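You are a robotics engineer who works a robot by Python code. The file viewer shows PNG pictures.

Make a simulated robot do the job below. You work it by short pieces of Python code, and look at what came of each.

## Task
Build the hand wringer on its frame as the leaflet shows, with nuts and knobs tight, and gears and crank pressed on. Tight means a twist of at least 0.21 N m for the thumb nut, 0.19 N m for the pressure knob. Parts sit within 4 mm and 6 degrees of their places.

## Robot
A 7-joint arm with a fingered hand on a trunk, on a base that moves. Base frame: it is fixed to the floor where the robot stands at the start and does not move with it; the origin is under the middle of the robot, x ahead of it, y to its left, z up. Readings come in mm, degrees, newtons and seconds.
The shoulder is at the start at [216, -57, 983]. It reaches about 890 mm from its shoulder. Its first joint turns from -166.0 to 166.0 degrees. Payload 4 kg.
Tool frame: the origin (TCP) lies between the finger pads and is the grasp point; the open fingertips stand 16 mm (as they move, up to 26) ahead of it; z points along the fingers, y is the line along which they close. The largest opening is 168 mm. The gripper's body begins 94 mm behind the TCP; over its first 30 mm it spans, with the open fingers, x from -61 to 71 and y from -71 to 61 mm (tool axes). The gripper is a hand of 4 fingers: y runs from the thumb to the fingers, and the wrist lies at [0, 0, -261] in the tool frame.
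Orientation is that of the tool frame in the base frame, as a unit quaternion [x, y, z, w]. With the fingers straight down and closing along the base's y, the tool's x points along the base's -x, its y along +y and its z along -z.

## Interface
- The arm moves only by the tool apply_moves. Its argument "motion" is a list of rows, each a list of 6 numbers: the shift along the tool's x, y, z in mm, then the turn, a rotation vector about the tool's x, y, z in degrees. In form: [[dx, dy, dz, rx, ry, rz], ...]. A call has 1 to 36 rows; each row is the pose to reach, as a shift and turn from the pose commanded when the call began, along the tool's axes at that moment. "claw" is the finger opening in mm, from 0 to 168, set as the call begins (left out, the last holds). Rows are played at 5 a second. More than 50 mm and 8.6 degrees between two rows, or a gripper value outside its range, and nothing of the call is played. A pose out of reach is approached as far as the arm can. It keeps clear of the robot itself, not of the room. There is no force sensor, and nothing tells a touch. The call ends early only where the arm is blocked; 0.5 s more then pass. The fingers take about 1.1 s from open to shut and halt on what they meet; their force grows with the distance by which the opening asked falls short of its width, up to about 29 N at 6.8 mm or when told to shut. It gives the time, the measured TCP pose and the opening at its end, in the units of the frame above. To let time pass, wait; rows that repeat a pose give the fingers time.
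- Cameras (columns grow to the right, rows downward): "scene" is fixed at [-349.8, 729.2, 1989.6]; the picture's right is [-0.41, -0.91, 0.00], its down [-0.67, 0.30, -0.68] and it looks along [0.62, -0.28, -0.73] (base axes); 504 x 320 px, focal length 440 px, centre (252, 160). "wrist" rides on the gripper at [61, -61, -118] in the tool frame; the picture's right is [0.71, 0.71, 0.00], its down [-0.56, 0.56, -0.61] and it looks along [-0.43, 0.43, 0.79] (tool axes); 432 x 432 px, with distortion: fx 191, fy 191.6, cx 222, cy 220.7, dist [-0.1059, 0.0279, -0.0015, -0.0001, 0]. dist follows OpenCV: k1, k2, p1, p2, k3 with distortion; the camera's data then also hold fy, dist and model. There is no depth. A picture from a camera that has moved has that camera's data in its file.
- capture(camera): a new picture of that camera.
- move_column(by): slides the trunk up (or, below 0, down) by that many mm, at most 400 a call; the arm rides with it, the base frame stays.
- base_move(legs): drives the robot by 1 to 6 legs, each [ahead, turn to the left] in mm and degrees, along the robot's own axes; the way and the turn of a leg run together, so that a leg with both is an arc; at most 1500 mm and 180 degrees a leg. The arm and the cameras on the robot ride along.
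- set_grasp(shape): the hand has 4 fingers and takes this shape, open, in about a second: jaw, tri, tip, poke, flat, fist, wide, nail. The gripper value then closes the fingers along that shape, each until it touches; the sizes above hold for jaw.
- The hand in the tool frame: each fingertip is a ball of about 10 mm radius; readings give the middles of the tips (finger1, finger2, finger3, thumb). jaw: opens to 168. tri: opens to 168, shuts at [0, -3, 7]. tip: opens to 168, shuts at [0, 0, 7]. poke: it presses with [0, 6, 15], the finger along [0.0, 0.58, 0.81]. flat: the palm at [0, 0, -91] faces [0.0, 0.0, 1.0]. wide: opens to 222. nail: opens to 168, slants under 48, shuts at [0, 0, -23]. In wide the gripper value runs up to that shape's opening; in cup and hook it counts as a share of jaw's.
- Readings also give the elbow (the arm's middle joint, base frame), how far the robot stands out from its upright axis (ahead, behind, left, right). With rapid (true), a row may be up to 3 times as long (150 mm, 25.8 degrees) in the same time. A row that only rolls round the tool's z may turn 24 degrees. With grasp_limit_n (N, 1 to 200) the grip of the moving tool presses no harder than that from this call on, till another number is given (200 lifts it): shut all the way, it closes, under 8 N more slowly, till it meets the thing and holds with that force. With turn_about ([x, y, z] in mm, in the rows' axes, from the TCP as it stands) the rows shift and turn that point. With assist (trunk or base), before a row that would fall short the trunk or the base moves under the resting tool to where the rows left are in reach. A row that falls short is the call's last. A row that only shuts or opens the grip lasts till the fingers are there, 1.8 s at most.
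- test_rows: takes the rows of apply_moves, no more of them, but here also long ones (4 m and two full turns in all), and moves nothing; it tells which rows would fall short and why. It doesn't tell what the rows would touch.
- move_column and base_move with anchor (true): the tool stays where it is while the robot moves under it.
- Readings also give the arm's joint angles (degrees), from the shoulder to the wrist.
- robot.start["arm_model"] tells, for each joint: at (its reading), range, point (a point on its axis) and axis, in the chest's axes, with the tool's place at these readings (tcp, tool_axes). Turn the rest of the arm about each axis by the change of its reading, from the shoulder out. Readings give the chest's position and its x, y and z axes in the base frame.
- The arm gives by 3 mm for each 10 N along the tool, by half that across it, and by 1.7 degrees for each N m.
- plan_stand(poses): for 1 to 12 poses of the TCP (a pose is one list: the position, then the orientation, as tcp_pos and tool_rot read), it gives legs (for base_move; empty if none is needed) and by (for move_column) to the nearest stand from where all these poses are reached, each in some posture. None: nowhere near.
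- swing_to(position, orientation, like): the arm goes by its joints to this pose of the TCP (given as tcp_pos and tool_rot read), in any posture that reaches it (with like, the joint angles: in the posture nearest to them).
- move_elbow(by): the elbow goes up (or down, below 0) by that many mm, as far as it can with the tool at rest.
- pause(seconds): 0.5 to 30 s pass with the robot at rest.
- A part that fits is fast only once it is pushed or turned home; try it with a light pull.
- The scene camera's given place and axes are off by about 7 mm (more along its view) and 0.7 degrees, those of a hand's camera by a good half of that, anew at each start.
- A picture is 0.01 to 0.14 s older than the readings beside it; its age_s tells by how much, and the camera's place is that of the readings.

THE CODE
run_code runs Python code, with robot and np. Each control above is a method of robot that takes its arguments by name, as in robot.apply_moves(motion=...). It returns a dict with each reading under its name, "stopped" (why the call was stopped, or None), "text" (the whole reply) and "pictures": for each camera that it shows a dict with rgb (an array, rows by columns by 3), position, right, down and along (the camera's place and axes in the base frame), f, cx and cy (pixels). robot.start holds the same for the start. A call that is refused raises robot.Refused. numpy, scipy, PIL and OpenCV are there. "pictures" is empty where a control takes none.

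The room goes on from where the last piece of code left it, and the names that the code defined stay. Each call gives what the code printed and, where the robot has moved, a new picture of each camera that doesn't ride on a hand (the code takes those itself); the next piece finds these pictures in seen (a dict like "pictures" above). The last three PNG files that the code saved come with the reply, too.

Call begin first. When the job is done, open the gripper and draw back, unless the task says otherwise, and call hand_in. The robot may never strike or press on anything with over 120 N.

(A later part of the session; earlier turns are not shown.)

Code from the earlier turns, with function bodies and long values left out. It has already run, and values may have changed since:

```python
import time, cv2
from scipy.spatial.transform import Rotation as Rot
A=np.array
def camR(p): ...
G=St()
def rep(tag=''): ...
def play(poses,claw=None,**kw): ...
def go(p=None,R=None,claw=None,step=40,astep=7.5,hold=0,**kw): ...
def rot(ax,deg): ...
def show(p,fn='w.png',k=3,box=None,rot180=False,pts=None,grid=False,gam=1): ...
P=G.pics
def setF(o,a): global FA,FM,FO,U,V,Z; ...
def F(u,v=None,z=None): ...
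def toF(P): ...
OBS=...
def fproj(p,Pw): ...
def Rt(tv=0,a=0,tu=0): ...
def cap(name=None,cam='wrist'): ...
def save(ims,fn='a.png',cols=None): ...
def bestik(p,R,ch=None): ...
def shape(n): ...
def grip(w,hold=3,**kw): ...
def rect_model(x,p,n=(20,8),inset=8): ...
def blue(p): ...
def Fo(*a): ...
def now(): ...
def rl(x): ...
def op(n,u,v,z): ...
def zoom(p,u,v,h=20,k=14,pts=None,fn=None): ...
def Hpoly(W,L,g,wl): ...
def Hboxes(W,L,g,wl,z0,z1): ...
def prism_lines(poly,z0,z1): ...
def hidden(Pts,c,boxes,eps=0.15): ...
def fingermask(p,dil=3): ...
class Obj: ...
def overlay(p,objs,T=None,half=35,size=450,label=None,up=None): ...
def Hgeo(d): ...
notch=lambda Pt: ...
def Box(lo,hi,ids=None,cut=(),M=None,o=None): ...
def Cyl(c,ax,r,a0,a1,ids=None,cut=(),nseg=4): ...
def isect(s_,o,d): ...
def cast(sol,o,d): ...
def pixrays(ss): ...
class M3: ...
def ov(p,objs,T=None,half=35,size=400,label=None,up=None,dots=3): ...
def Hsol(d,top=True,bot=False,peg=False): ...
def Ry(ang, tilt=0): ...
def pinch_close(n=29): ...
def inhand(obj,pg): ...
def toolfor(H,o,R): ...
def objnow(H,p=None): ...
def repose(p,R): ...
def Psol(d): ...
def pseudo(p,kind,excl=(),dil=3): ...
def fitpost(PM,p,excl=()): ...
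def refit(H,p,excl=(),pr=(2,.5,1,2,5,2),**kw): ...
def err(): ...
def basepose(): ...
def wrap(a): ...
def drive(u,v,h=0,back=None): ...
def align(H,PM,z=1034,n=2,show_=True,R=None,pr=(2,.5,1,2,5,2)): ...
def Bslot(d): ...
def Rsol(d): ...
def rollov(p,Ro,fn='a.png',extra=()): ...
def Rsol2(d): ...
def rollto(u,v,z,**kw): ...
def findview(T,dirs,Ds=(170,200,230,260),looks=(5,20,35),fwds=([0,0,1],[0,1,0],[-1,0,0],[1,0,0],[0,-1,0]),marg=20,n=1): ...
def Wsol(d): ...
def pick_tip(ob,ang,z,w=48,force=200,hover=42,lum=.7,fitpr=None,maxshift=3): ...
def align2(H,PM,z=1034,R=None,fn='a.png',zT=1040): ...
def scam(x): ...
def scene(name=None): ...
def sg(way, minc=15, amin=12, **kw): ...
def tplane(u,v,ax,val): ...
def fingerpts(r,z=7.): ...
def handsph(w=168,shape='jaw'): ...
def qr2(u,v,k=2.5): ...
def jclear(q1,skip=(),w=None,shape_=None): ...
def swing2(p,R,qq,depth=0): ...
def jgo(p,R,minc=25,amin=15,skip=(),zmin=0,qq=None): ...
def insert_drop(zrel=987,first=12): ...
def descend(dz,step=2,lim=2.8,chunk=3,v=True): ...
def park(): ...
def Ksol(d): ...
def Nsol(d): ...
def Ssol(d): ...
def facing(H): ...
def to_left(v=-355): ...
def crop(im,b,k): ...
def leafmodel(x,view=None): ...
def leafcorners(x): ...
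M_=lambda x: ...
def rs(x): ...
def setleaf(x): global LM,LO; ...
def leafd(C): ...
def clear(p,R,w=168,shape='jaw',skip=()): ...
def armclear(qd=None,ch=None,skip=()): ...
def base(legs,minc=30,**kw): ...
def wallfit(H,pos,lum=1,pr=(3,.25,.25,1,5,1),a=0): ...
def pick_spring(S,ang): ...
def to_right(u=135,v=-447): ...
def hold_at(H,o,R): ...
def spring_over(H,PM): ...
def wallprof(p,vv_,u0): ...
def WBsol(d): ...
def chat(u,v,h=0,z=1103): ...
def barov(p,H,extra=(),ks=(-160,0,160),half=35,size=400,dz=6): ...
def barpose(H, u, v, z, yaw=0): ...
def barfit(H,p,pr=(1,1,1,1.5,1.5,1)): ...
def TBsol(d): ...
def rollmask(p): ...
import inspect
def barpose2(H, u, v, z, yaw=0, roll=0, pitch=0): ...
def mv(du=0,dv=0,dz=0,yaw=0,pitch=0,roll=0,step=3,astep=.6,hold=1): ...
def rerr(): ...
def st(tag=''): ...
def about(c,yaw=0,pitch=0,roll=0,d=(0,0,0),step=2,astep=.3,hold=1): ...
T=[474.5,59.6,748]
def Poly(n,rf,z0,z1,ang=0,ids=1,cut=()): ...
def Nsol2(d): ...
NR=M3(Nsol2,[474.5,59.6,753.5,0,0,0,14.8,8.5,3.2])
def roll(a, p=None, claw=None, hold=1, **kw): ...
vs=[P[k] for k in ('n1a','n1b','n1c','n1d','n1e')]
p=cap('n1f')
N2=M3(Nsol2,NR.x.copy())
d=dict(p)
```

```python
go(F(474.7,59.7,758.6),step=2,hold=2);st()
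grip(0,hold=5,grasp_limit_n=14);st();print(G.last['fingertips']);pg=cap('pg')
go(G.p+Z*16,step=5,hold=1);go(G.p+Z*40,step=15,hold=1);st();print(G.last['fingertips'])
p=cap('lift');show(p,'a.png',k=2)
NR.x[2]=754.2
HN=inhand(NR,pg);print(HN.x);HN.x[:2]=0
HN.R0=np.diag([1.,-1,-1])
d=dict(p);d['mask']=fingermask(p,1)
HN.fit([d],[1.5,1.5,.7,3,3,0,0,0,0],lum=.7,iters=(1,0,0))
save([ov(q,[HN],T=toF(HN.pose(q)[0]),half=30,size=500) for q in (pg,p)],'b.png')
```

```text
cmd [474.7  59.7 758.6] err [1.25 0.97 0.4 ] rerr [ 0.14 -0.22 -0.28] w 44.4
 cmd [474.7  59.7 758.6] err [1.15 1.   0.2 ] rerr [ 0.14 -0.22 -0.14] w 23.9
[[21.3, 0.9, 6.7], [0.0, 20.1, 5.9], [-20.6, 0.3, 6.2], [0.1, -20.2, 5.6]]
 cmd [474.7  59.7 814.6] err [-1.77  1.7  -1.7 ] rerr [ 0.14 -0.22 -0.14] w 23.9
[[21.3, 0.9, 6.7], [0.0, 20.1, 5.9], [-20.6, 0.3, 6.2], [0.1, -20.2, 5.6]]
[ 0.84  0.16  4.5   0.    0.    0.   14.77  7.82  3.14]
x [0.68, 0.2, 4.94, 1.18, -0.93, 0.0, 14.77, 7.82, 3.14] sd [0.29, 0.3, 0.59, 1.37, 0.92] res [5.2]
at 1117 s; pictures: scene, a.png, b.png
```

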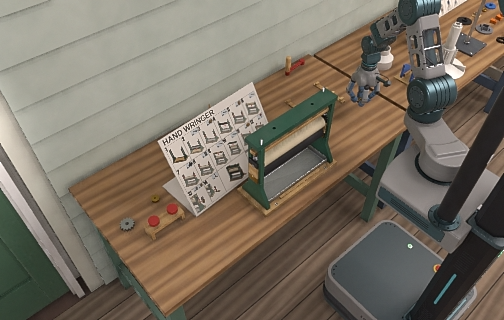

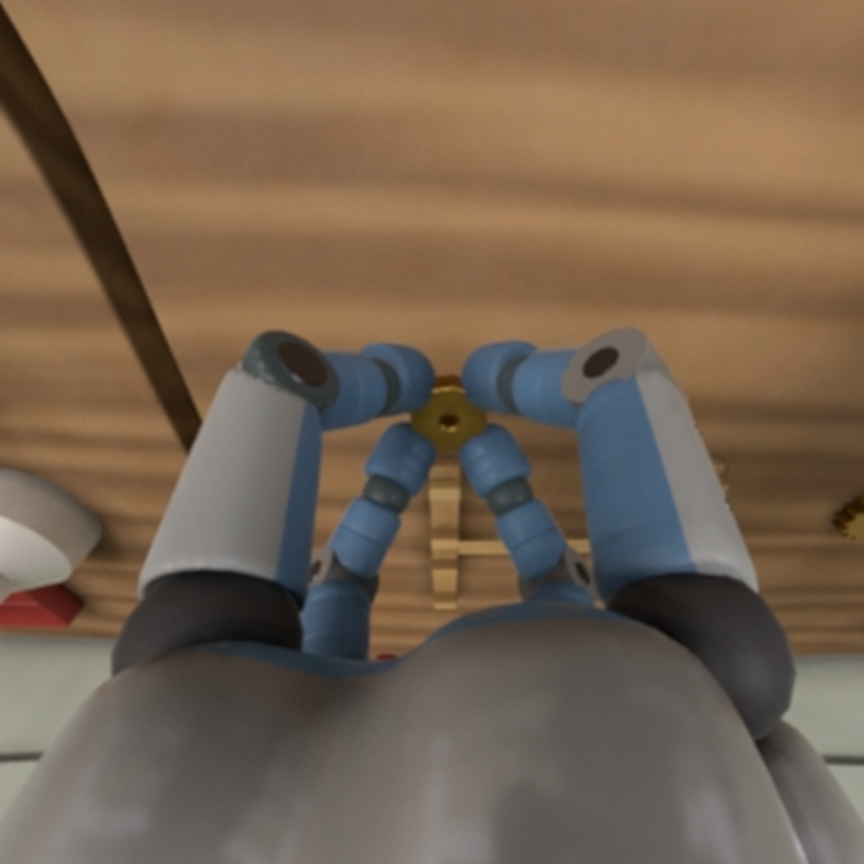

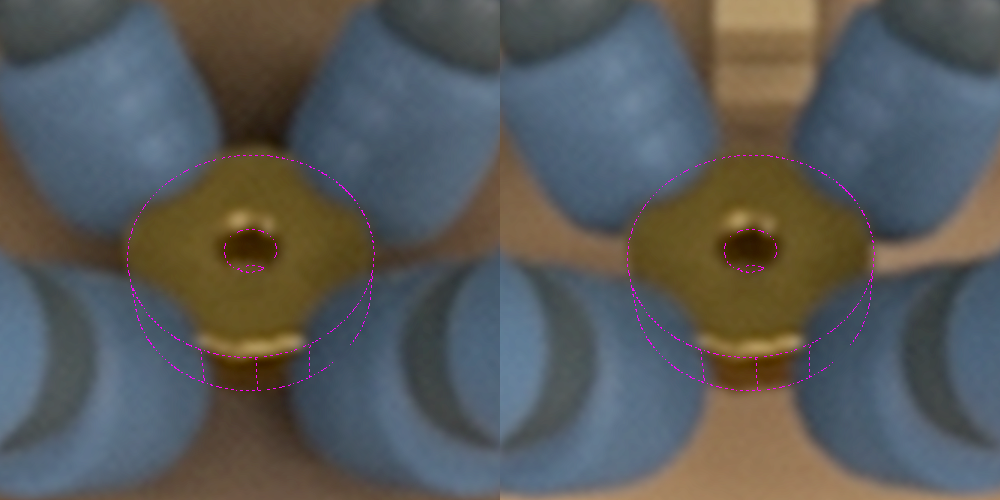

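```python
HN.x[:6]=[.55,.15,4.7,0,0,0]
print(robot.start['arm_model'] if False else [j['range'] for j in robot.start['arm_model']['joints']] if 'joints' in robot.start['arm_model'] else robot.start['arm_model'].keys())
for z in (1110,1095,1080,1062):
    print(z,bestik(F(159.8,21.5,z),Rt(0)))
print(sg([(F(440,30,950),Rt(0))],minc=20,step=30))
print(jgo(F(330,0,1110),Rt(5),minc=25))
print(jgo(F(159.8,21.5,1110),Rt(0),minc=20))
```

```text
dict_keys(['at', 'range', 'point', 'axis', 'slides', 'tcp', 'tool_axes'])
1110 (array([-10.2 ,  -9.17, -12.93, 109.03,   0.13,  83.89, -26.77]), np.float64(0.0018592937246715302))
1095 (array([-13.  ,  -4.6 , -13.12, 112.18,   0.09,  80.93, -28.49]), np.float64(0.00109903616597169))
1080 (array([-15.82,   0.  , -12.99, 115.05,   0.07,  77.94, -30.25]), np.float64(1.2454053040327816e-06))
1062 (array([-15.82,   0.  , -12.53, 118.22,   0.05,  74.3 , -30.24]), np.float64(7.485099478675556e-07))
True
jgo [ 330.   -0. 1110.] J [ 10.9  -3.3 -24.7 118.9  -4.5  80.7 -48.9] err [-0.34  2.03  0.4 ] (134.6, 'topbar') (166, 'topbar') None
True
jgo [ 159.8   21.5 1110. ] J [-15.2  -1.3 -12.9 109.    1.2  84.  -30.7] err [ 0.09 -0.34 -0.7 ] (29.4, 'studR') (139, 'topbar') None
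True
at 1121 s; pictures: scene
```

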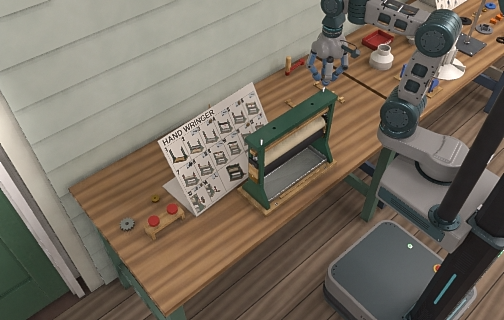

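```python
print(robot.start['arm_model']['range'])
go(F(159.8,21.5,1100),step=5,hold=2)
def STsol(d): return [Cyl([0,0],2,d[0],-d[1],0,ids=1,nseg=4)]
ST=M3(STsol,[159.8,21.5,1065,0,0,0,3.4,18])
cap('s0');rep()
roll(90,hold=2);cap('s1');rep()
roll(-90,hold=2);cap('s2');rep()
roll(-90,hold=2);cap('s3');rep()
vs=[P[k] for k in ('s0','s1','s2','s3')]
save([ov(q,[ST,HN],T=[159.8,21.5,1065],half=25,size=500,up=[0,0,1]) for q in vs],'b.png',cols=2);show(P['s3'],'a.png',k=2)
```

```text
[[-164.0, 164.0], [-135.0, 135.0], [-84.0, 118.0], [2.0, 147.0], [-84.0, 84.0], [-115.0, 115.0], [-172.0, 172.0]]
 t=1122.2 tcp [ 603.2   38.5 1099.4] err [-0.89 -0.89 -0.6 ] rerr [-0.11  0.03  0.08] w 23.9 stop None J [-15.1  -1.2 -13.1 111.2   0.4  81.9 -30.2]
 t=1123.9 tcp [ 603.    38.2 1101.4] err [-1.09 -1.19  1.4 ] rerr [-0.04 -0.16  0.16] w 24.2 stop None J [-28.5  20.4 -11.6 109.8   0.4  81.8  51.6]
 t=1125.7 tcp [ 603.3   38.  1101.7] err [-0.79 -1.39  1.7 ] rerr [ 0.03  0.11 -0.03] w 23.7 stop None J [-14.4  -2.1 -13.  111.   -0.2  82.  -29.3]
 t=1127.7 tcp [ 602.9   39.1 1098.5] err [-1.19 -0.29 -1.5 ] rerr [-0.29 -0.18 -0.16] w 23.7 stop None J [  -1.5  -23.7  -11.3  109.7    1.7   81.7 -112.4]
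at 1128 s; pictures: scene, b.png, a.png
```

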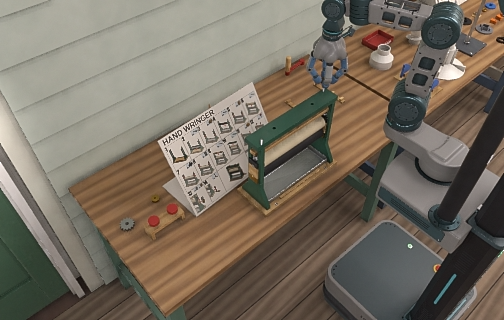

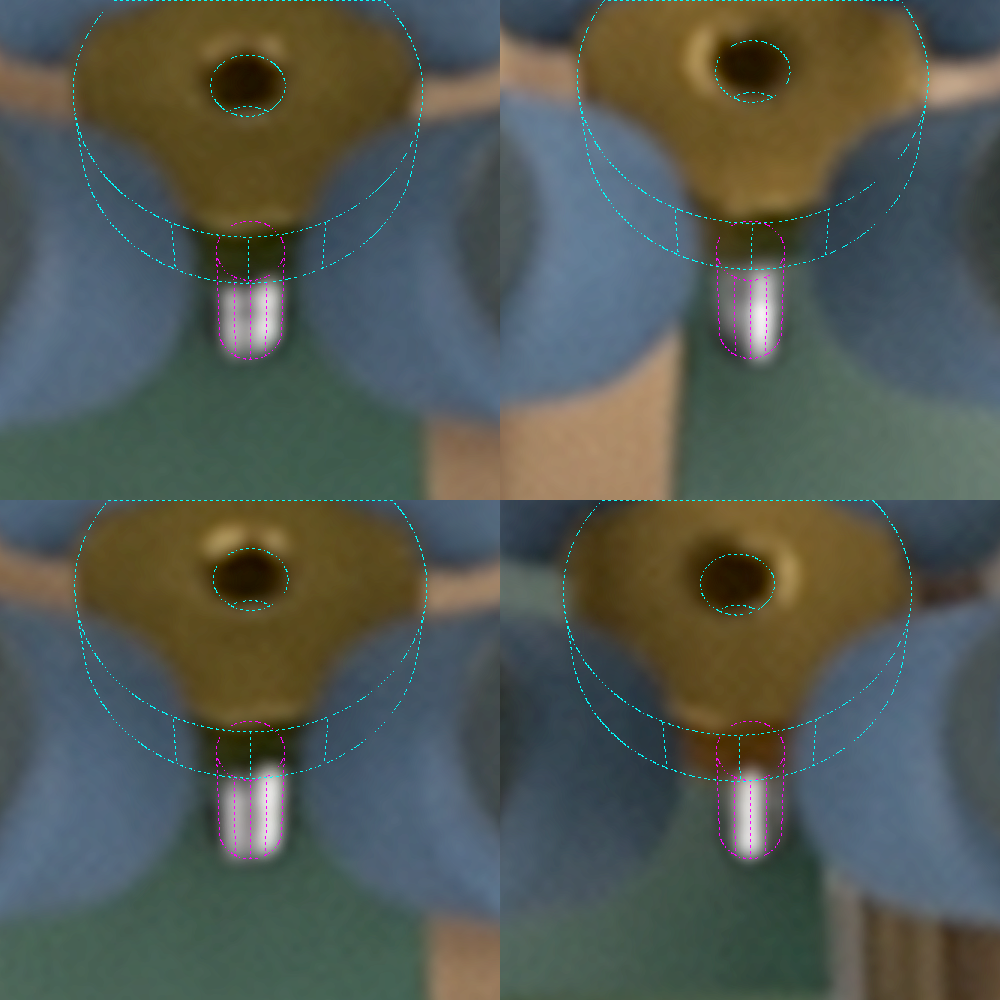

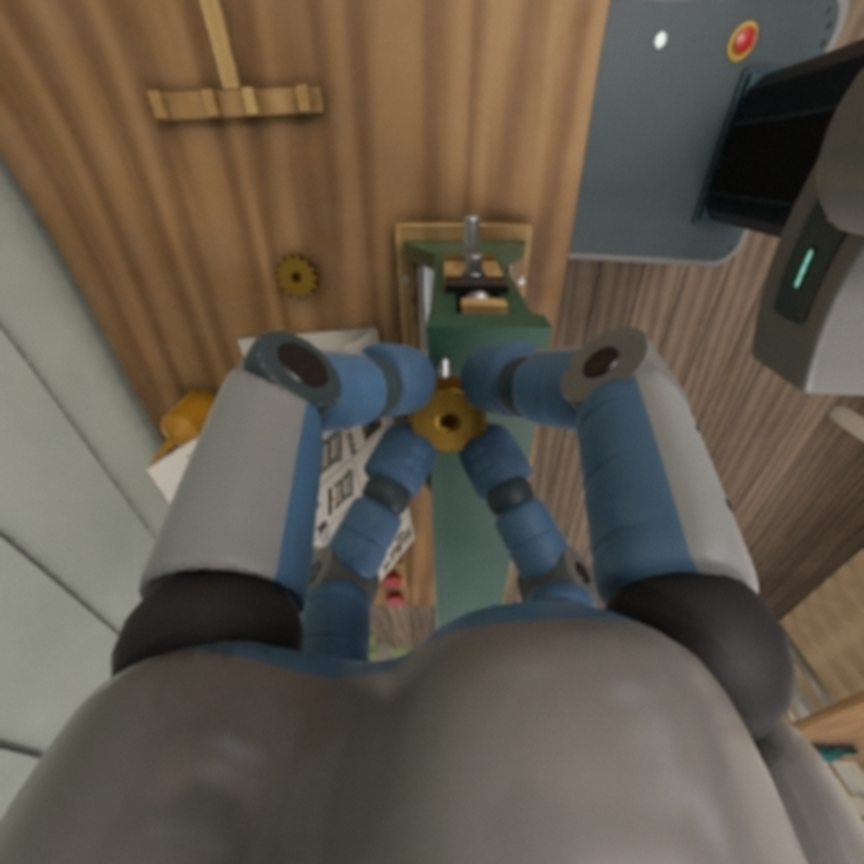

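```python
SRc=A([159.7,22.2])
go(F(*SRc,1092),step=4);roll(-52,hold=2);rep()
p=cap('s4');ims=[ov(p,[ST,HN],T=[159.8,21.5,1068],half=25,size=400,up=[0,0,1])]
go(F(*SRc,1086),step=3,hold=1);st()
for z in (1084.5,1083,1082,1081,1080,1079):
    go(F(*SRc,z),step=2,hold=1);st()
    if z in (1083,1079):
        p=cap('s5_%d'%z);ims.append(ov(p,[ST,HN],T=[159.8,21.5,1068],half=25,size=400,up=[0,0,1]))
save(ims,'b.png')
```

```text
t=1130.4 tcp [ 604.8   39.6 1092.7] err [ 0.07 -0.09  0.7 ] rerr [ 0.1  -0.06 -0.02] w 23.5 stop None J [   6.6  -35.1   -8.7  108.6   -0.2   79.9 -159.2]
 cmd [ 159.7   22.2 1086. ] err [-0.34 -1.4  -0.4 ] rerr [ 0.09  0.07 -0.18] w 23.5
 cmd [ 159.7   22.2 1084.5] err [-0.36 -0.45  0.8 ] rerr [ 0.09  0.07 -0.18] w 23.5
 cmd [ 159.7   22.2 1083. ] err [ 0.04  0.16 -0.3 ] rerr [ 0.09  0.07 -0.18] w 23.5
 cmd [ 159.7   22.2 1082. ] err [-0.74 -0.33 -0.6 ] rerr [ 0.09  0.07 -0.18] w 23.5
 cmd [ 159.7   22.2 1081. ] err [-0.74 -0.33  0.1 ] rerr [ 0.09  0.07 -0.18] w 23.5
 cmd [ 159.7   22.2 1080. ] err [-0.88 -1.12  0.2 ] rerr [ 0.09  0.07 -0.18] w 23.4
 cmd [ 159.7   22.2 1079. ] err [-0.95 -1.    0.9 ] rerr [ 0.09  0.07 -0.18] w 23.8
at 1137 s; pictures: scene, b.png
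```

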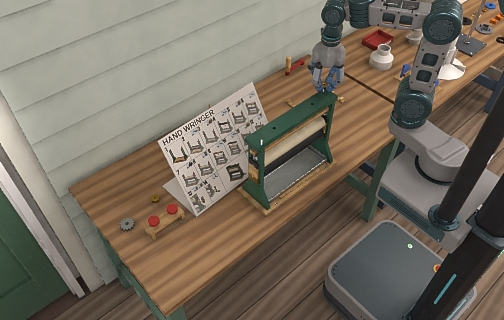

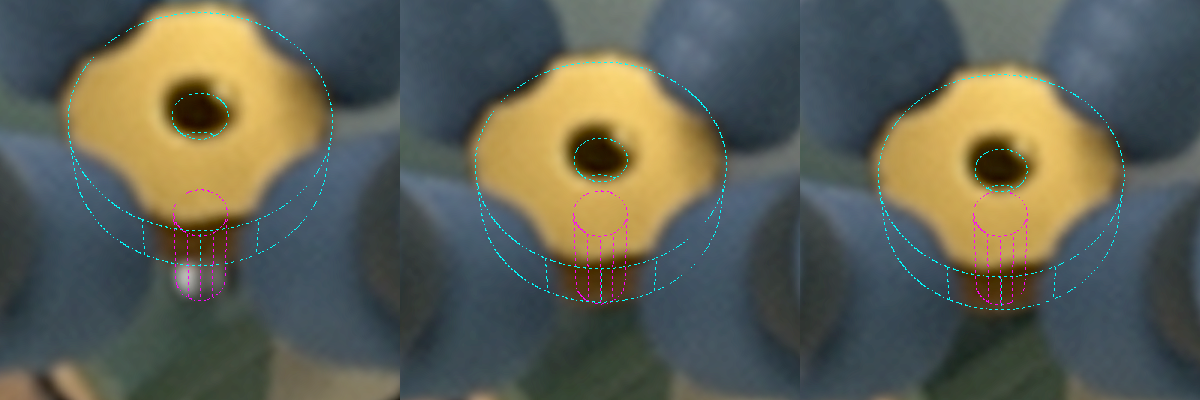

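```python
def track(p0,p1,c=(224,209),h=9):
    a=cv2.cvtColor(p0['rgb'],cv2.COLOR_RGB2GRAY).astype(np.float32);b=cv2.cvtColor(p1['rgb'],cv2.COLOR_RGB2GRAY).astype(np.float32)
    k=6;t=cv2.resize(a[c[1]-h:c[1]+h,c[0]-h:c[0]+h],None,fx=k,fy=k,interpolation=cv2.INTER_CUBIC);s=cv2.resize(b[c[1]-h-8:c[1]+h+8,c[0]-h-8:c[0]+h+8],None,fx=k,fy=k,interpolation=cv2.INTER_CUBIC)
    r=cv2.matchTemplate(s,t,cv2.TM_CCOEFF_NORMED);_,m,_,l=cv2.minMaxLoc(r);return (A(l)/k-8).round(2),round(m,2)
print(track(P['s4'],P['s5_1083']),track(P['s4'],P['s5_1079']))
for z in (1078,1077,1076,1075):
    go(F(*SRc,z),step=2,hold=1);st();p=cap('s6');print(track(P['s4'],p),G.last['fingertips'])
    if err()[2]>2.2: break
save([ov(p,[ST,HN],T=[159.8,21.5,1068],half=25,size=500,up=[0,0,1])],'b.png')
```

```text
(array([0., 0.]), 1.0) (array([0., 0.]), 1.0)
 cmd [ 159.7   22.2 1078. ] err [ 0.43 -0.27 -0.5 ] rerr [ 0.09  0.07 -0.18] w 23.8
(array([0.  , 0.17]), 1.0) [[21.3, 0.9, 6.7], [0.0, 20.1, 5.9], [-20.6, 0.3, 6.2], [-0.5, -19.4, 5.8]]
 cmd [ 159.7   22.2 1077. ] err [0.51 0.33 0.3 ] rerr [ 0.09  0.07 -0.18] w 23.9
(array([0.  , 0.17]), 1.0) [[21.3, 0.9, 6.7], [0.0, 20.1, 5.9], [-20.6, 0.3, 6.2], [-0.5, -19.4, 5.8]]
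 cmd [ 159.7   22.2 1076. ] err [0.43 1.4  1.3 ] rerr [ 0.09  0.07 -0.18] w 24.0
(array([0.  , 0.17]), 1.0) [[21.3, 0.9, 6.7], [0.0, 20.1, 5.9], [-20.6, 0.3, 6.2], [-0.5, -19.4, 5.8]]
 cmd [ 159.7   22.2 1075. ] err [ 0.17 -0.09 -0.7 ] rerr [ 0.09  0.07 -0.18] w 23.7
(array([0., 0.]), 1.0) [[21.3, 0.9, 6.7], [0.0, 20.1, 5.9], [-20.6, 0.3, 6.2], [-0.5, -19.4, 5.8]]
at 1141 s; pictures: scene, b.png
```

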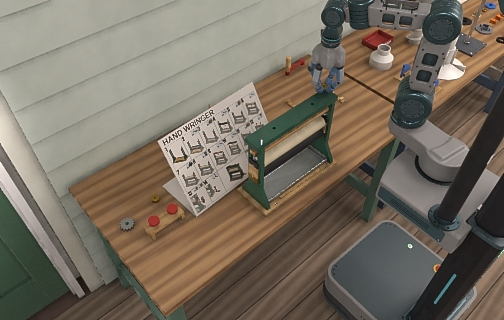

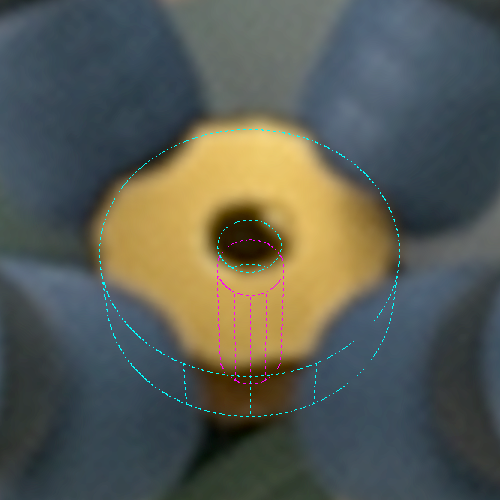

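```python
for z in np.arange(1074,1061,-1.):
    go(F(*SRc,z),step=2,hold=1);st();p=cap('s6');t=track(P['s4'],p);print(t)
    if err()[2]>2.2 or abs(t[0][1])>.6: break
save([ov(p,[ST,HN],T=[159.8,21.5,1064],half=25,size=500,up=[0,0,1])],'b.png')
```

```text
cmd [ 159.7   22.2 1074. ] err [ 0.24 -0.21 -0.1 ] rerr [ 0.18  0.15 -0.18] w 23.2
(array([0., 0.]), 1.0)
 cmd [ 159.7   22.2 1073. ] err [ 0.25 -0.53  0.5 ] rerr [ 0.09  0.07 -0.18] w 23.4
(array([0.33, 1.  ]), 0.82)
at 1143 s; pictures: scene, b.png
```

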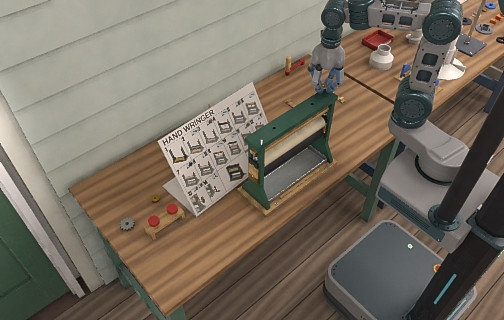

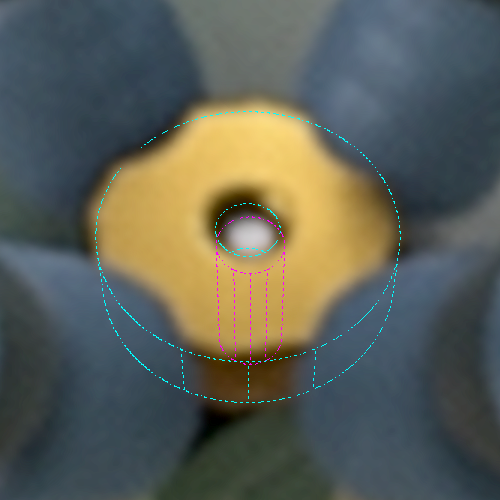

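```python
for z in np.arange(1072,1061,-1.):
    go(F(*SRc,z),step=2,hold=1);st();p=cap('s6');t=track(P['s4'],p,c=(224,194),h=6);print(t)
    if err()[2]>2.2 or abs(t[0][1])>.6: break
save([ov(p,[ST,HN],T=[159.8,21.5,1060],half=25,size=500,up=[0,0,1])],'b.png')
```

```text
cmd [ 159.7   22.2 1072. ] err [-0.41  0.72 -0.4 ] rerr [ 0.09  0.07 -0.18] w 23.7
(array([0.17, 0.  ]), 0.99)
 cmd [ 159.7   22.2 1071. ] err [-0.41  0.72  0.6 ] rerr [ 0.09  0.07 -0.18] w 23.7
(array([0.17, 0.  ]), 0.99)
 cmd [ 159.7   22.2 1070. ] err [-0.62  0.05  0.3 ] rerr [ 0.18  0.15 -0.02] w 23.7
(array([-0.33,  0.  ]), 0.99)
 cmd [ 159.7   22.2 1069. ] err [-0.62  0.05  1.  ] rerr [ 0.19  0.31 -0.02] w 24.6
(array([-0.33,  0.17]), 0.99)
 cmd [ 159.7   22.2 1068. ] err [-0.72  0.08  1.9 ] rerr [ 0.18  0.15 -0.02] w 23.9
(array([-0.17,  0.17]), 0.99)
 cmd [ 159.7   22.2 1067. ] err [-0.77 -0.11  2.2 ] rerr [ 0.18  0.15 -0.02] w 24.1
(array([0.33, 0.17]), 0.99)
at 1149 s; pictures: scene, b.png
```

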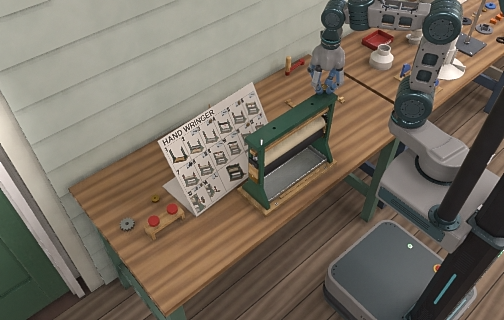

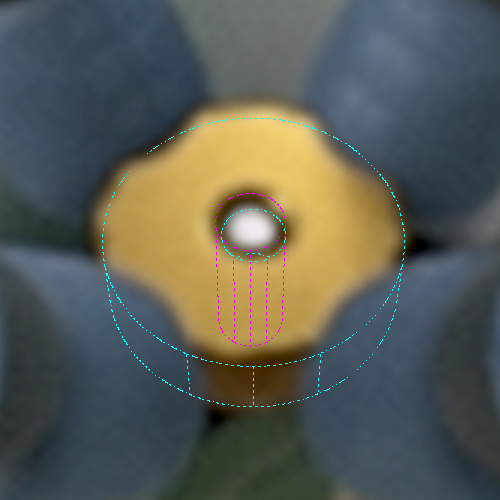

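```python
def J7(): return G.last['joint angles'][6]
def turn(a,dz=0,astep=20,hold=1,**kw):
    n=max(1,int(np.ceil(abs(a)/astep)));ps=[(G.p+Z*dz*(i+1)/n,G.R@rot([0,0,1],a*(i+1)/n)) for i in range(n)];ps+=[ps[-1]]*hold
    return play(ps,**kw)
go(F(*SRc,1068),step=2,hold=1)
ims=[]
for i in range(4):
    turn(80,-.25,astep=8);st('J7 %.0f'%J7());p=cap('t%d'%i);print(track(P['s4'],p,c=(224,194),h=6))
    ims.append(ov(p,[ST,HN],T=[159.8,21.5,1060],half=25,size=400,up=[0,0,1]))
    if rerr()[2]>.7: break
save(ims,'b.png',cols=2)
```

```text
J7 -86 cmd [ 159.7    22.2  1067.75] err [0.23 0.42 2.85] rerr [ 0.34 -0.   -0.07] w 23.9
(array([ 0.5 , -7.83]), 0.9)
J7 -13 cmd [ 159.7   22.2 1067.5] err [ 0.56 -0.21  2.7 ] rerr [ 0.01 -0.16 -0.31] w 24.8
(array([ 0.5 , -0.83]), 0.96)
J7 60 cmd [ 159.7    22.2  1067.25] err [ 1.03 -0.35  2.55] rerr [-0.23 -0.04 -0.16] w 24.4
(array([-0.83, -0.5 ]), 0.97)
J7 134 cmd [ 159.7   22.2 1067. ] err [-0.04  0.92  1.1 ] rerr [ 0.26 -0.02  0.09] w 24.1
(array([0.33, 0.17]), 0.97)
at 1161 s; pictures: scene, b.png
```

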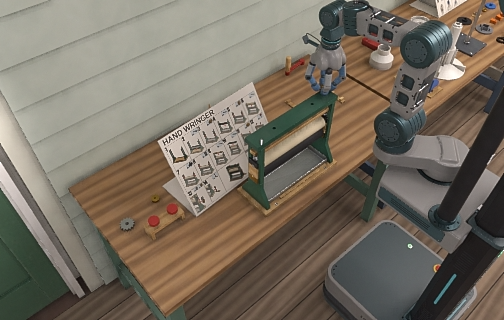

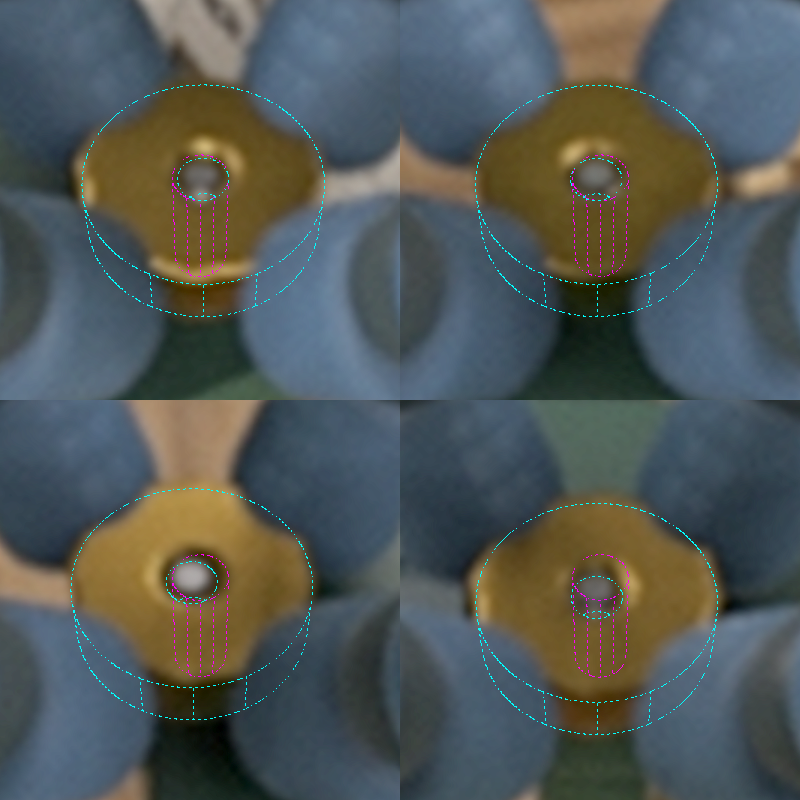

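```python
def nutz(c,names,z0=1064,plot=True):
    N=M3(Nsol2,[c[0],c[1],z0,0,0,0,14.77,7.82,3.14]);vs=[]
    for k in names:
        d=dict(P[k]);d['mask']=fingermask(d,2);vs.append(d)
    N.fit(vs,[.7,.7,4,0,0,0,0,0,0],lum=.5,iters=(1.2,0),verbose=False);print('nut',N.x[:3],np.round(N.res,1))
    if plot: save([ov(P[k],[N],T=[c[0],c[1],1060],half=25,size=400,up=[0,0,1]) for k in names],'b.png')
    return N
go(F(*SRc,1068.5),step=2);grip(46,hold=3)
cap('u0');turn(-160,astep=22,hold=2);cap('u1');turn(-165,astep=22,hold=2);cap('u2');rep()
N=nutz([159.8,21.5],['u0','u1','u2'])
```

```text
t=1167.6 tcp [ 606.1   40.4 1068.9] err [1.37 0.71 0.4 ] rerr [-0.31 -0.08  0.07] w 47.0 stop None J [   7.7  -37.2   -7.4  112.1    0.9   75.4 -164.5]
nut [ 159.72   21.49 1064.72] [4.1 3.6 8.4]
at 1168 s; pictures: scene, b.png
```

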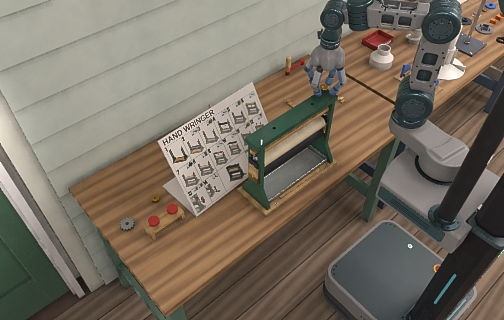

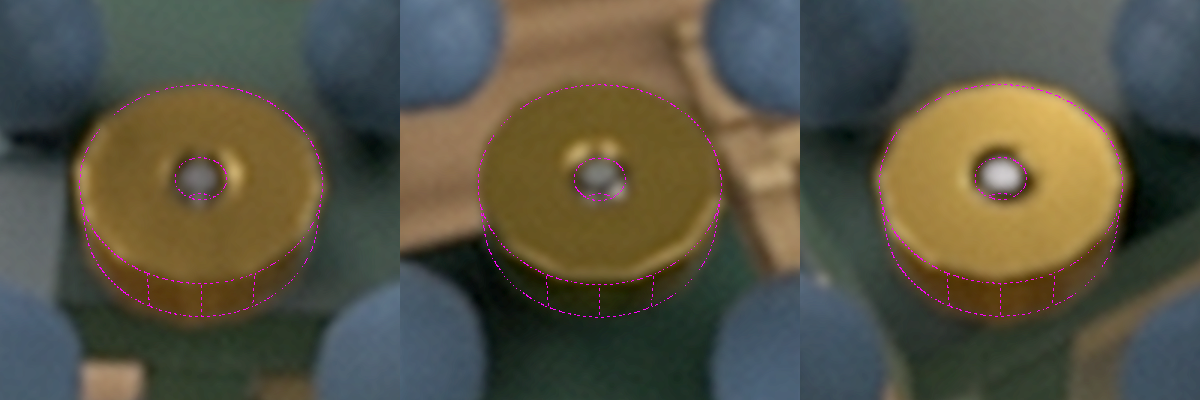

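```python
def stroke(c,z,dz=-1,force=14,total=320,chunk=40,astep=10,lim=.75,v=True,wopen=46):
    go(F(*c,z),step=2);grip(0,hold=4,grasp_limit_n=force);o=[];done=0;tight=False
    w=G.last['grip_width']
    while done<total and J7()+chunk<171:
        turn(chunk,dz*chunk/320,astep=astep);done+=chunk;o.append((done,round(err()[2],1),round(rerr()[2],2)))
        if rerr()[2]>lim: tight=True;break
    if v: print('w',w,G.last['grip_width'],A(o).tolist())
    return tight,done
def back(done,wopen=46,names=('u0','u1','u2')):
    grip(wopen,hold=3);cap(names[0]);turn(-done/2,astep=22,hold=2);cap(names[1]);turn(-done/2,astep=22,hold=2);cap(names[2])
t,d_=stroke(SRc,1067.5);back(d_);N=nutz([159.8,21.5],['u0','u1','u2']);rep()
```

```text
w 25.6 24.5 [[40.0, -0.1, 0.03], [80.0, -0.2, 0.11], [120.0, -0.6, 0.17], [160.0, -0.5, 0.14], [200.0, -1.1, -0.02], [240.0, -1.0, -0.08], [280.0, -0.2, -0.15], [320.0, -0.4, 0.01]]
nut [ 159.81   21.57 1063.44] [4.5 3.4 9.4]
 t=1189.1 tcp [ 603.4   39.5 1067.4] err [-1.33 -0.19  0.9 ] rerr [ 0.14 -0.21  0.23] w 45.4 stop None J [   8.3  -37.7   -7.9  112.7    0.2   74.9 -163.8]
at 1189 s; pictures: scene, b.png
```

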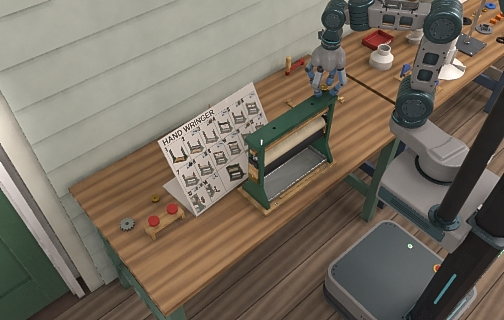

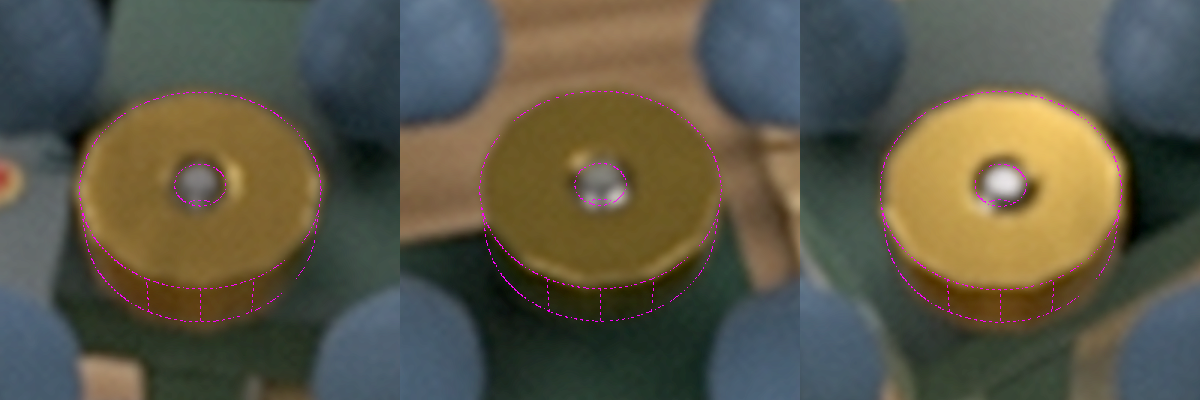

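```python
for k in range(3):
    z=max(N.x[2]+3.2,1065.5)
    t,d_=stroke(SRc,z,dz=-min(1.2,z-1064.8))
    if t: break
    back(d_);N=nutz([159.8,21.5],['u0','u1','u2'])
rep();print(t,d_)
```

```text
w 23.8 24.7 [[40.0, 0.4, -0.13], [80.0, -0.0, 0.0], [120.0, 0.0, -0.18], [160.0, 0.4, -0.12], [200.0, 0.6, -0.18], [240.0, 0.3, -0.18], [280.0, 1.2, -0.03], [320.0, 1.3, 0.01]]
nut [ 159.84   21.64 1062.91] [5.1 4.3 8.1]
w 25.2 25.4 [[40.0, -0.9, 0.03], [80.0, -0.8, 0.0], [120.0, -0.4, 0.05], [160.0, -0.2, -0.01], [200.0, 0.1, 0.07], [240.0, -0.1, 0.23], [280.0, -0.3, 0.08], [320.0, -0.2, -0.46]]
nut [ 159.92   21.98 1061.94] [ 4.8  4.3 10.2]
w 23.1 25.3 [[40.0, -1.0, -0.13], [80.0, 0.1, 0.11], [120.0, 0.2, -0.29], [160.0, 0.7, -0.22], [200.0, 0.7, 0.23], [240.0, 1.5, 0.58], [280.0, 1.4, 0.55], [320.0, 0.5, 1.51]]
 t=1244.3 tcp [ 605.7   37.8 1065.3] err [ 0.97 -1.89  0.5 ] rerr [-0.53 -0.37  1.51] w 25.3 stop None J [-39.4  36.2  -7.5 112.8   2.4  74.5 126.3]
True 320
at 1244 s; pictures: scene, b.png
```

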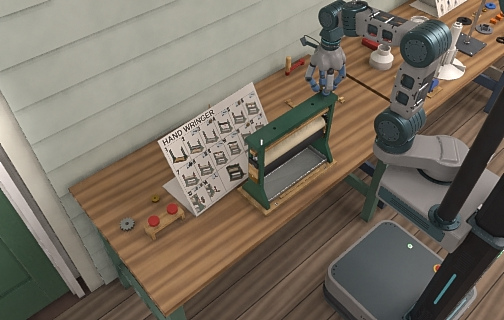

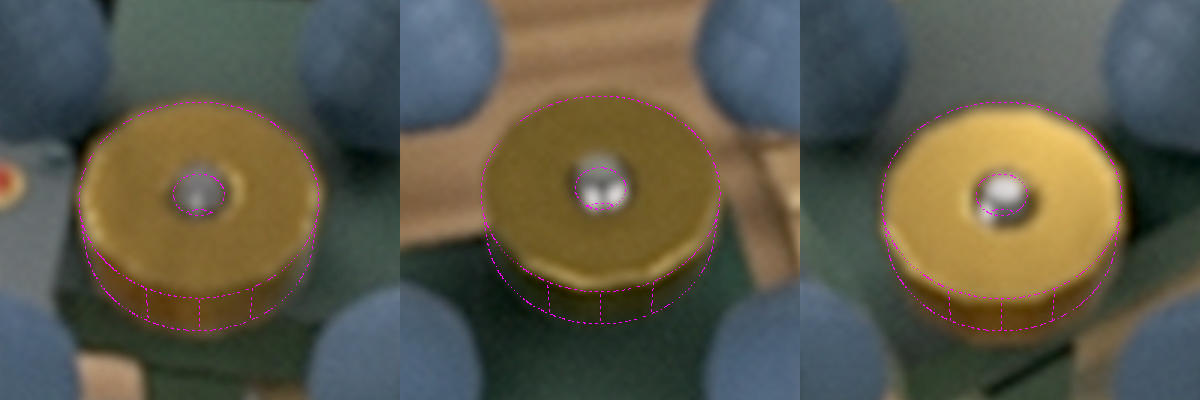

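```python
turn(-2,astep=2);st('unwound');grip(46,hold=3);st('open');go(F(*SRc,1066),step=2)
turn(-140,astep=22,hold=2);pa=cap('v0');st('back')
grip(0,hold=4,grasp_limit_n=14);st('grip')
for i in range(8):
    turn(1.5,astep=1.5,hold=2);st('%.1f'%(1.5*(i+1)))
    if rerr()[2]>.8: break
turn(-1.5*(i+1),astep=2,hold=1);grip(46,hold=4);pb=cap('v1')
save([ov(q,[],T=[159.8,21.5,1058],half=22,size=500,up=[0,0,1]) for q in (pa,pb)],'b.png')
```

```text
unwound cmd [ 159.7   22.2 1064.8] err [1.78 0.04 0.3 ] rerr [-0.15 -0.56  1.02] w 25.0
open cmd [ 159.7   22.2 1064.8] err [-0.23 -0.38 -0.2 ] rerr [-0.36  0.05 -0.15] w 46.4
back cmd [ 159.7   22.2 1066. ] err [ 0.3  -0.02  0.  ] rerr [ 0.16 -0.    0.07] w 44.9
grip cmd [ 159.7   22.2 1066. ] err [ 0.37 -0.46 -0.2 ] rerr [ 0.    0.16 -0.08] w 23.4
1.5 cmd [ 159.7   22.2 1066. ] err [ 0.37 -0.46 -0.3 ] rerr [0.   0.   0.24] w 23.5
3.0 cmd [ 159.7   22.2 1066. ] err [ 0.47 -0.49 -0.3 ] rerr [0.01 0.16 0.66] w 23.5
4.5 cmd [ 159.7   22.2 1066. ] err [ 0.37 -0.46 -0.3 ] rerr [0.01 0.16 0.72] w 23.5
6.0 cmd [ 159.7   22.2 1066. ] err [ 0.37 -0.46 -0.3 ] rerr [0.01 0.16 0.83] w 23.5
at 1257 s; pictures: scene, b.png
```

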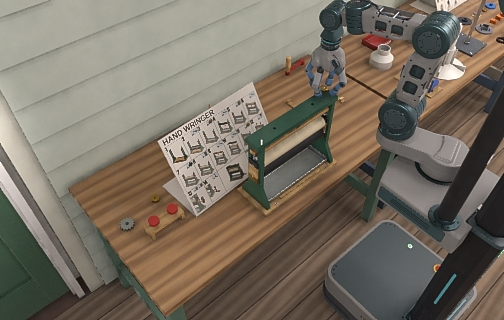

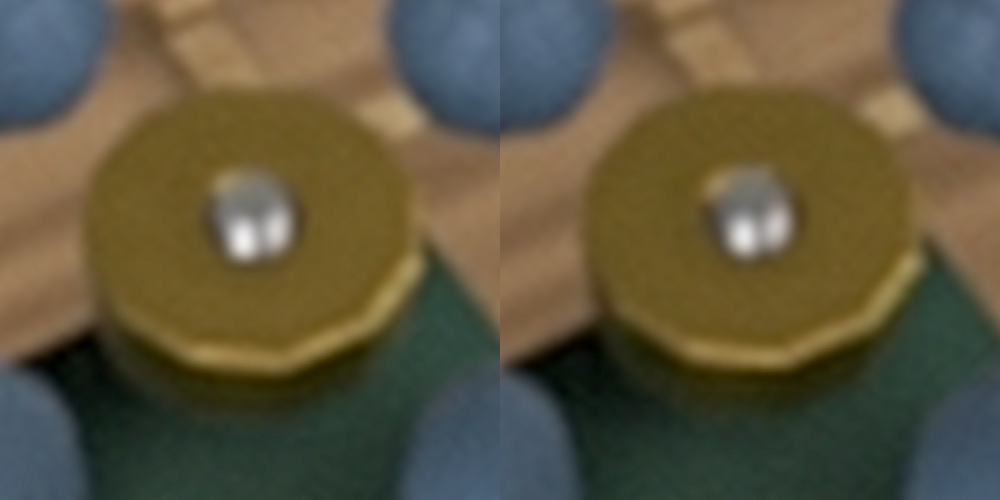

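```python
def final(force=14,lim=.9,stepa=2,nmax=10,wopen=46):
    grip(0,hold=4,grasp_limit_n=force);b=rerr()[2];o=[]
    for i in range(nmax):
        turn(stepa,astep=stepa,hold=2);o.append(round(rerr()[2],2))
        if o[-1]>lim: break
    grip(wopen,hold=4);print('lag',round(b,2),A(o).tolist(),'after',round(rerr()[2],2));return stepa*(i+1)
a_=final();turn(-a_,hold=2);pc=cap('v2')
save([ov(q,[],T=[159.8,21.5,1058],half=22,size=400,up=[0,0,1]) for q in (pa,pb,pc)],'b.png')
N=nutz([159.8,21.5],['v0','v1','v2'],plot=False)
go(G.p+Z*45,step=12,hold=1)
OBS['nutR']=([144,6,1046],[176,37,1066])
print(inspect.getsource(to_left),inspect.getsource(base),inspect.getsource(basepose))
```

```text
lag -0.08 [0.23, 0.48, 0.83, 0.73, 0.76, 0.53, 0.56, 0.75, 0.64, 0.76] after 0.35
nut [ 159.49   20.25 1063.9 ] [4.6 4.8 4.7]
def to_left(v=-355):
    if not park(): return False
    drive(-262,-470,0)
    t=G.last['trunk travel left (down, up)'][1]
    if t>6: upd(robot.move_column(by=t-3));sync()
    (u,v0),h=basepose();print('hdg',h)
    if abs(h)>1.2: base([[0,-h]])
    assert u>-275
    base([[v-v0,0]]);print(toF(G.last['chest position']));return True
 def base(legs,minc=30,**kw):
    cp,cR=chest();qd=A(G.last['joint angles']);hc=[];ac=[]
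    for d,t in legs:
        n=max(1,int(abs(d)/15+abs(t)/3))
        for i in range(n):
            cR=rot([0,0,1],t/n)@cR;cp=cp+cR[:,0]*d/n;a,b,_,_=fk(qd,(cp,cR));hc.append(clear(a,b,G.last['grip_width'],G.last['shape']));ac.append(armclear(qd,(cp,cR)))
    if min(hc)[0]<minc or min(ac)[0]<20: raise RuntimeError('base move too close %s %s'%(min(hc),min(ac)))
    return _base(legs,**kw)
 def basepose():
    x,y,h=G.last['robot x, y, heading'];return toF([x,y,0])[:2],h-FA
at 1274 s; pictures: scene, b.png
```

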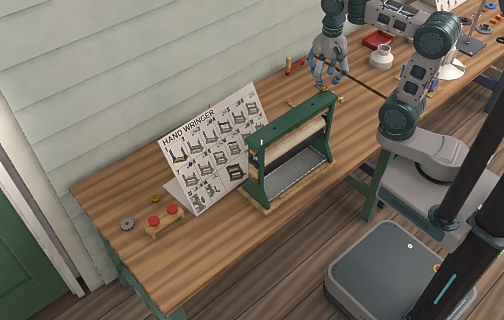

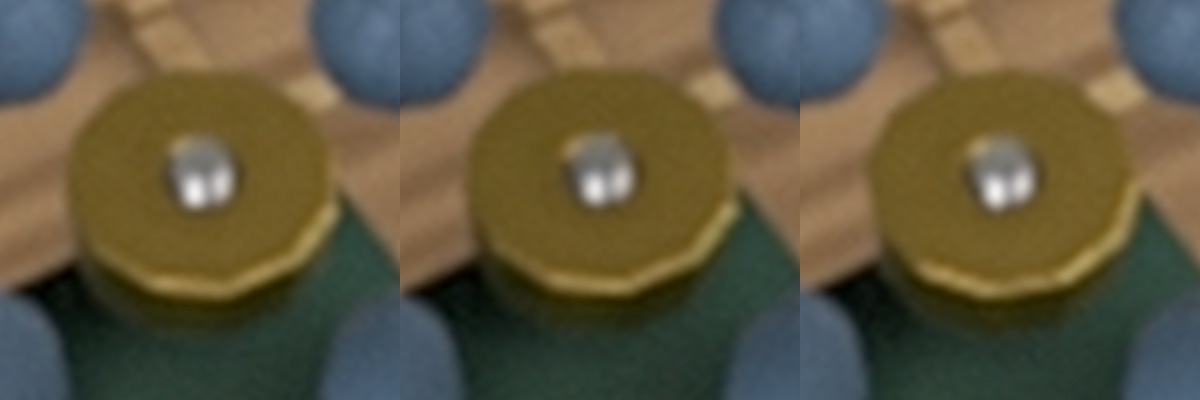

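```python
def camrot(pA,pB):
    # small rotation of the hand (tool axes, degrees) from picture A to B, from the background
    a=cv2.cvtColor(pA['rgb'],cv2.COLOR_RGB2GRAY);b=cv2.cvtColor(pB['rgb'],cv2.COLOR_RGB2GRAY)
    m=np.zeros((432,432),np.uint8);m[8:135,8:424]=1;m[135:330,8:35]=1;m[135:330,408:424]=1
    a=cv2.GaussianBlur(a,(0,0),1.2).astype(np.float32);b=cv2.GaussianBlur(b,(0,0),1.2).astype(np.float32)
    a=np.log(a+8);b=np.log(b+8);a-=cv2.GaussianBlur(a,(0,0),8);b-=cv2.GaussianBlur(b,(0,0),8)
    vv,uu=np.nonzero(m);K=A([[pA['f'],0,pA['cx']],[0,pA.get('fy',pA['f']),pA['cy']],[0,0,1.]])
    n=cv2.undistortPoints(np.stack([uu,vv],1).astype(np.float32)[:,None],K,A(pA['dist'],float))[:,0];d=np.c_[n,np.ones(len(n))]@camR(pA).T
    o=pA['position'];t=np.where(d[:,2]<-.05,(742-o[2])/np.minimum(d[:,2],-.05),1500);X=o+d*t[:,None];Xf=toF(X)
    off=(Xf[:,1]<-125)|(np.abs(Xf[:,0])>622)&(Xf[:,0]<0);t=np.where(off,t*1.7,t);X=o+d*t[:,None]
    tp,tR=pA['est'];x=np.zeros(3);a0=a[vv,uu]
    def warp(x):
        Q=tR@Rot.from_rotvec(np.radians(x)).as_matrix()@tR.T;uv=fproj(pA,(X-tp)@Q+tp).astype(np.float32)
        N_=len(uv);pad=(-N_)%1000;uv=np.r_[uv,np.zeros((pad,2),np.float32)].reshape(-1,1000,2)
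        return cv2.remap(b,uv[...,0].copy(),uv[...,1].copy(),cv2.INTER_CUBIC).ravel()[:N_]
    for it in range(6):
        r=a0-warp(x);J=np.stack([(warp(x+e*.15)-warp(x-e*.15))/.3 for e in np.eye(3)],1);s=np.median(np.abs(r))*3;w=1/(1+(r/s)**2)
        x+=np.linalg.solve((J.T*w)@J,(J.T*w)@r)
    return x
def twist(a,force=20,stepa=5,lim=1.1,wopen=46,tag=''):
    grip(0,hold=4,grasp_limit_n=force);o=[];done=0;w=G.last['grip_width']
    while done<a:
        turn(stepa,astep=stepa,hold=2);done+=stepa;o.append(round(rerr()[2],2))
        if o[-1]>lim: break
    pA=cap('twA');grip(wopen,hold=5);pB=cap('twB');x=camrot(pA,pB)
    print(tag,'w',w,'turned',done,'lag',A(o).tolist(),'spring-back',x,'torque %.2f'%(x[2]/1.7));return done,x[2]/1.7
go(F(*SRc,1080),step=12);go(F(*SRc,1067.5),step=4,hold=2);pa=cap('v0')
d_,tq=twist(20);turn(-d_,hold=2);pb=cap('v1')
d_,tq=twist(20) if tq<.55 else (0,tq)
if d_: turn(-d_,hold=2)
pc=cap('v2')
save([ov(q,[],T=[159.8,21.5,1058],half=22,size=400,up=[0,0,1]) for q in (pa,pb,pc)],'b.png')
```

```text
w 24.9 turned 20 lag [0.4, 0.34, 0.57, 0.51] spring-back [ 0.   -0.07  0.66] torque 0.39
 w 26.5 turned 20 lag [0.24, 0.09, 0.57, 0.76] spring-back [-0.16  0.    0.75] torque 0.44
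at 1295 s; pictures: scene, b.png
```

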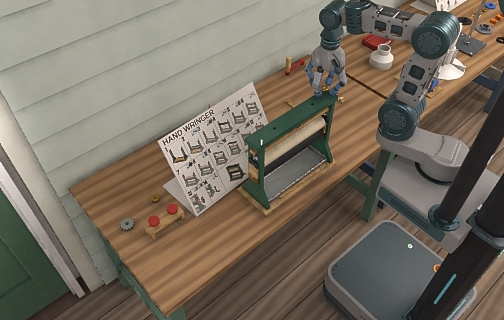

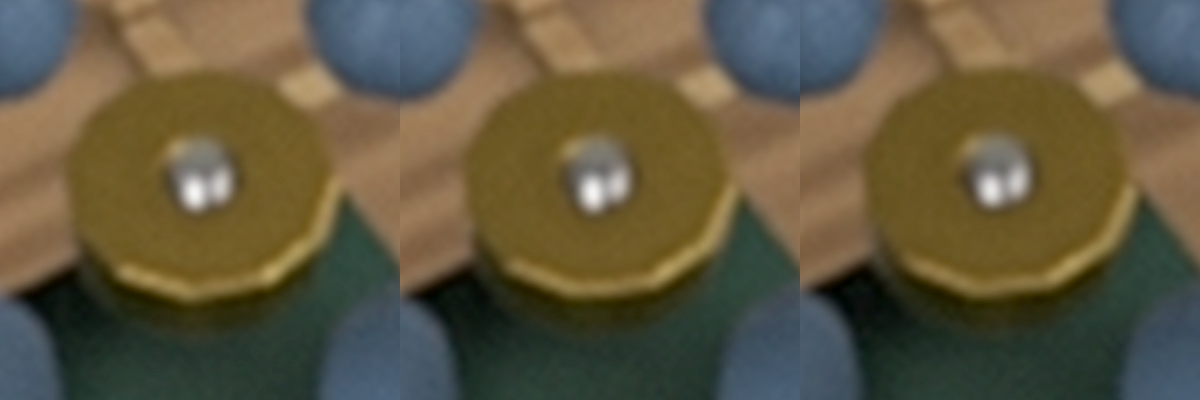

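```python
go(G.p+Z*50,step=12,hold=1)
print(jgo(F(180,-40,1150),Rt(10),minc=25))
print(to_left(-440),basepose())
for a in (-45,-30,-15,0,15,30,45):
    print(a,[clear(F(-422,238,z),Rt(0,a),46,'jaw',skip=('table',)) for z in (759,800,860,930,1000)],bestik(F(-422,238,759),Rt(0,a)))
```

```text
jgo [ 180.  -40. 1150.] J [-34.1  27.6 -32.4 116.5  13.1  85.8 -52.6] err [-0.43  0.81  0.1 ] (38.2, 'nutR') (141, 'topbar') None
True
jgo [ 275.67  -62.31 1190.  ] J [  2.8  -4.8 -41.9 113.6  -2.4  96.3 -40.7] err [ 0.04 -1.1   0.4 ] (74.5, 'nutR') (140, 'topbar') None
[[0.0, -87.3], [-532.8, 0.0], [0.0, 88.1]]
base (array([-263.18, -470.65]), 0.03999999999999915) None clock: 1309.8
hdg 0.03999999999999915
base (array([-270.24, -442.81]), 0.23999999999999844) None clock: 1310.6
[-265.84 -443.13 1102.8 ]
True (array([-270.24, -442.81]), 0.23999999999999844)
-45 [(-10.1, 'leaf'), (3.2, 'leaf'), (-10.3, 'leaf'), (-6.8, 'leaf'), (-1.4, 'leaf')] (array([-14.11,   0.  ,  61.29,  73.97,  -0.01,  44.78,  14.12]), np.float64(6.206296125885779e-08))
-30 [(-10.1, 'leaf'), (3.2, 'leaf'), (-4.8, 'leaf'), (4.5, 'leaf'), (5.7, 'leaf')] (array([-14.1 ,   0.  ,  61.29,  73.97,  -0.01,  44.78,  -0.88]), np.float64(6.204992686009862e-08))
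-15 [(-10.1, 'leaf'), (3.2, 'leaf'), (-0.4, 'leaf'), (14.2, 'leaf'), (15.4, 'leaf')] (array([-14.1 ,   0.  ,  61.29,  73.97,  -0.01,  44.78, -15.88]), np.float64(6.203954546205029e-08))
0 [(-10.1, 'leaf'), (3.2, 'leaf'), (-4.0, 'leaf'), (0.3, 'leaf'), (15.4, 'leaf')] (array([-14.1 ,   0.  ,  61.3 ,  73.97,  -0.01,  44.78, -30.88]), np.float64(6.203258944982459e-08))
15 [(-10.1, 'leaf'), (3.2, 'leaf'), (-9.5, 'leaf'), (-10.9, 'leaf'), (5.8, 'leaf')] (array([-14.1 ,   0.  ,  61.3 ,  73.96,  -0.01,  44.78, -45.88]), np.float64(6.202909699773911e-08))
30 [(-13.3, 'leaf'), (-0.9, 'leaf'), (-12.4, 'leaf'), (-13.3, 'leaf'), (-1.9, 'leaf')] (array([-14.1 ,   0.  ,  61.3 ,  73.96,  -0.01,  44.79, -60.88]), np.float64(6.20308737893763e-08))
45 [(-14.8, 'leaf'), (-13.7, 'leaf'), (-10.3, 'leaf'), (-6.8, 'leaf'), (-1.4, 'leaf')] (array([-14.1 ,   0.  ,  61.31,  73.95,  -0.01,  44.79, -75.88]), np.float64(6.203608496333507e-08))
at 1311 s; pictures: scene
```

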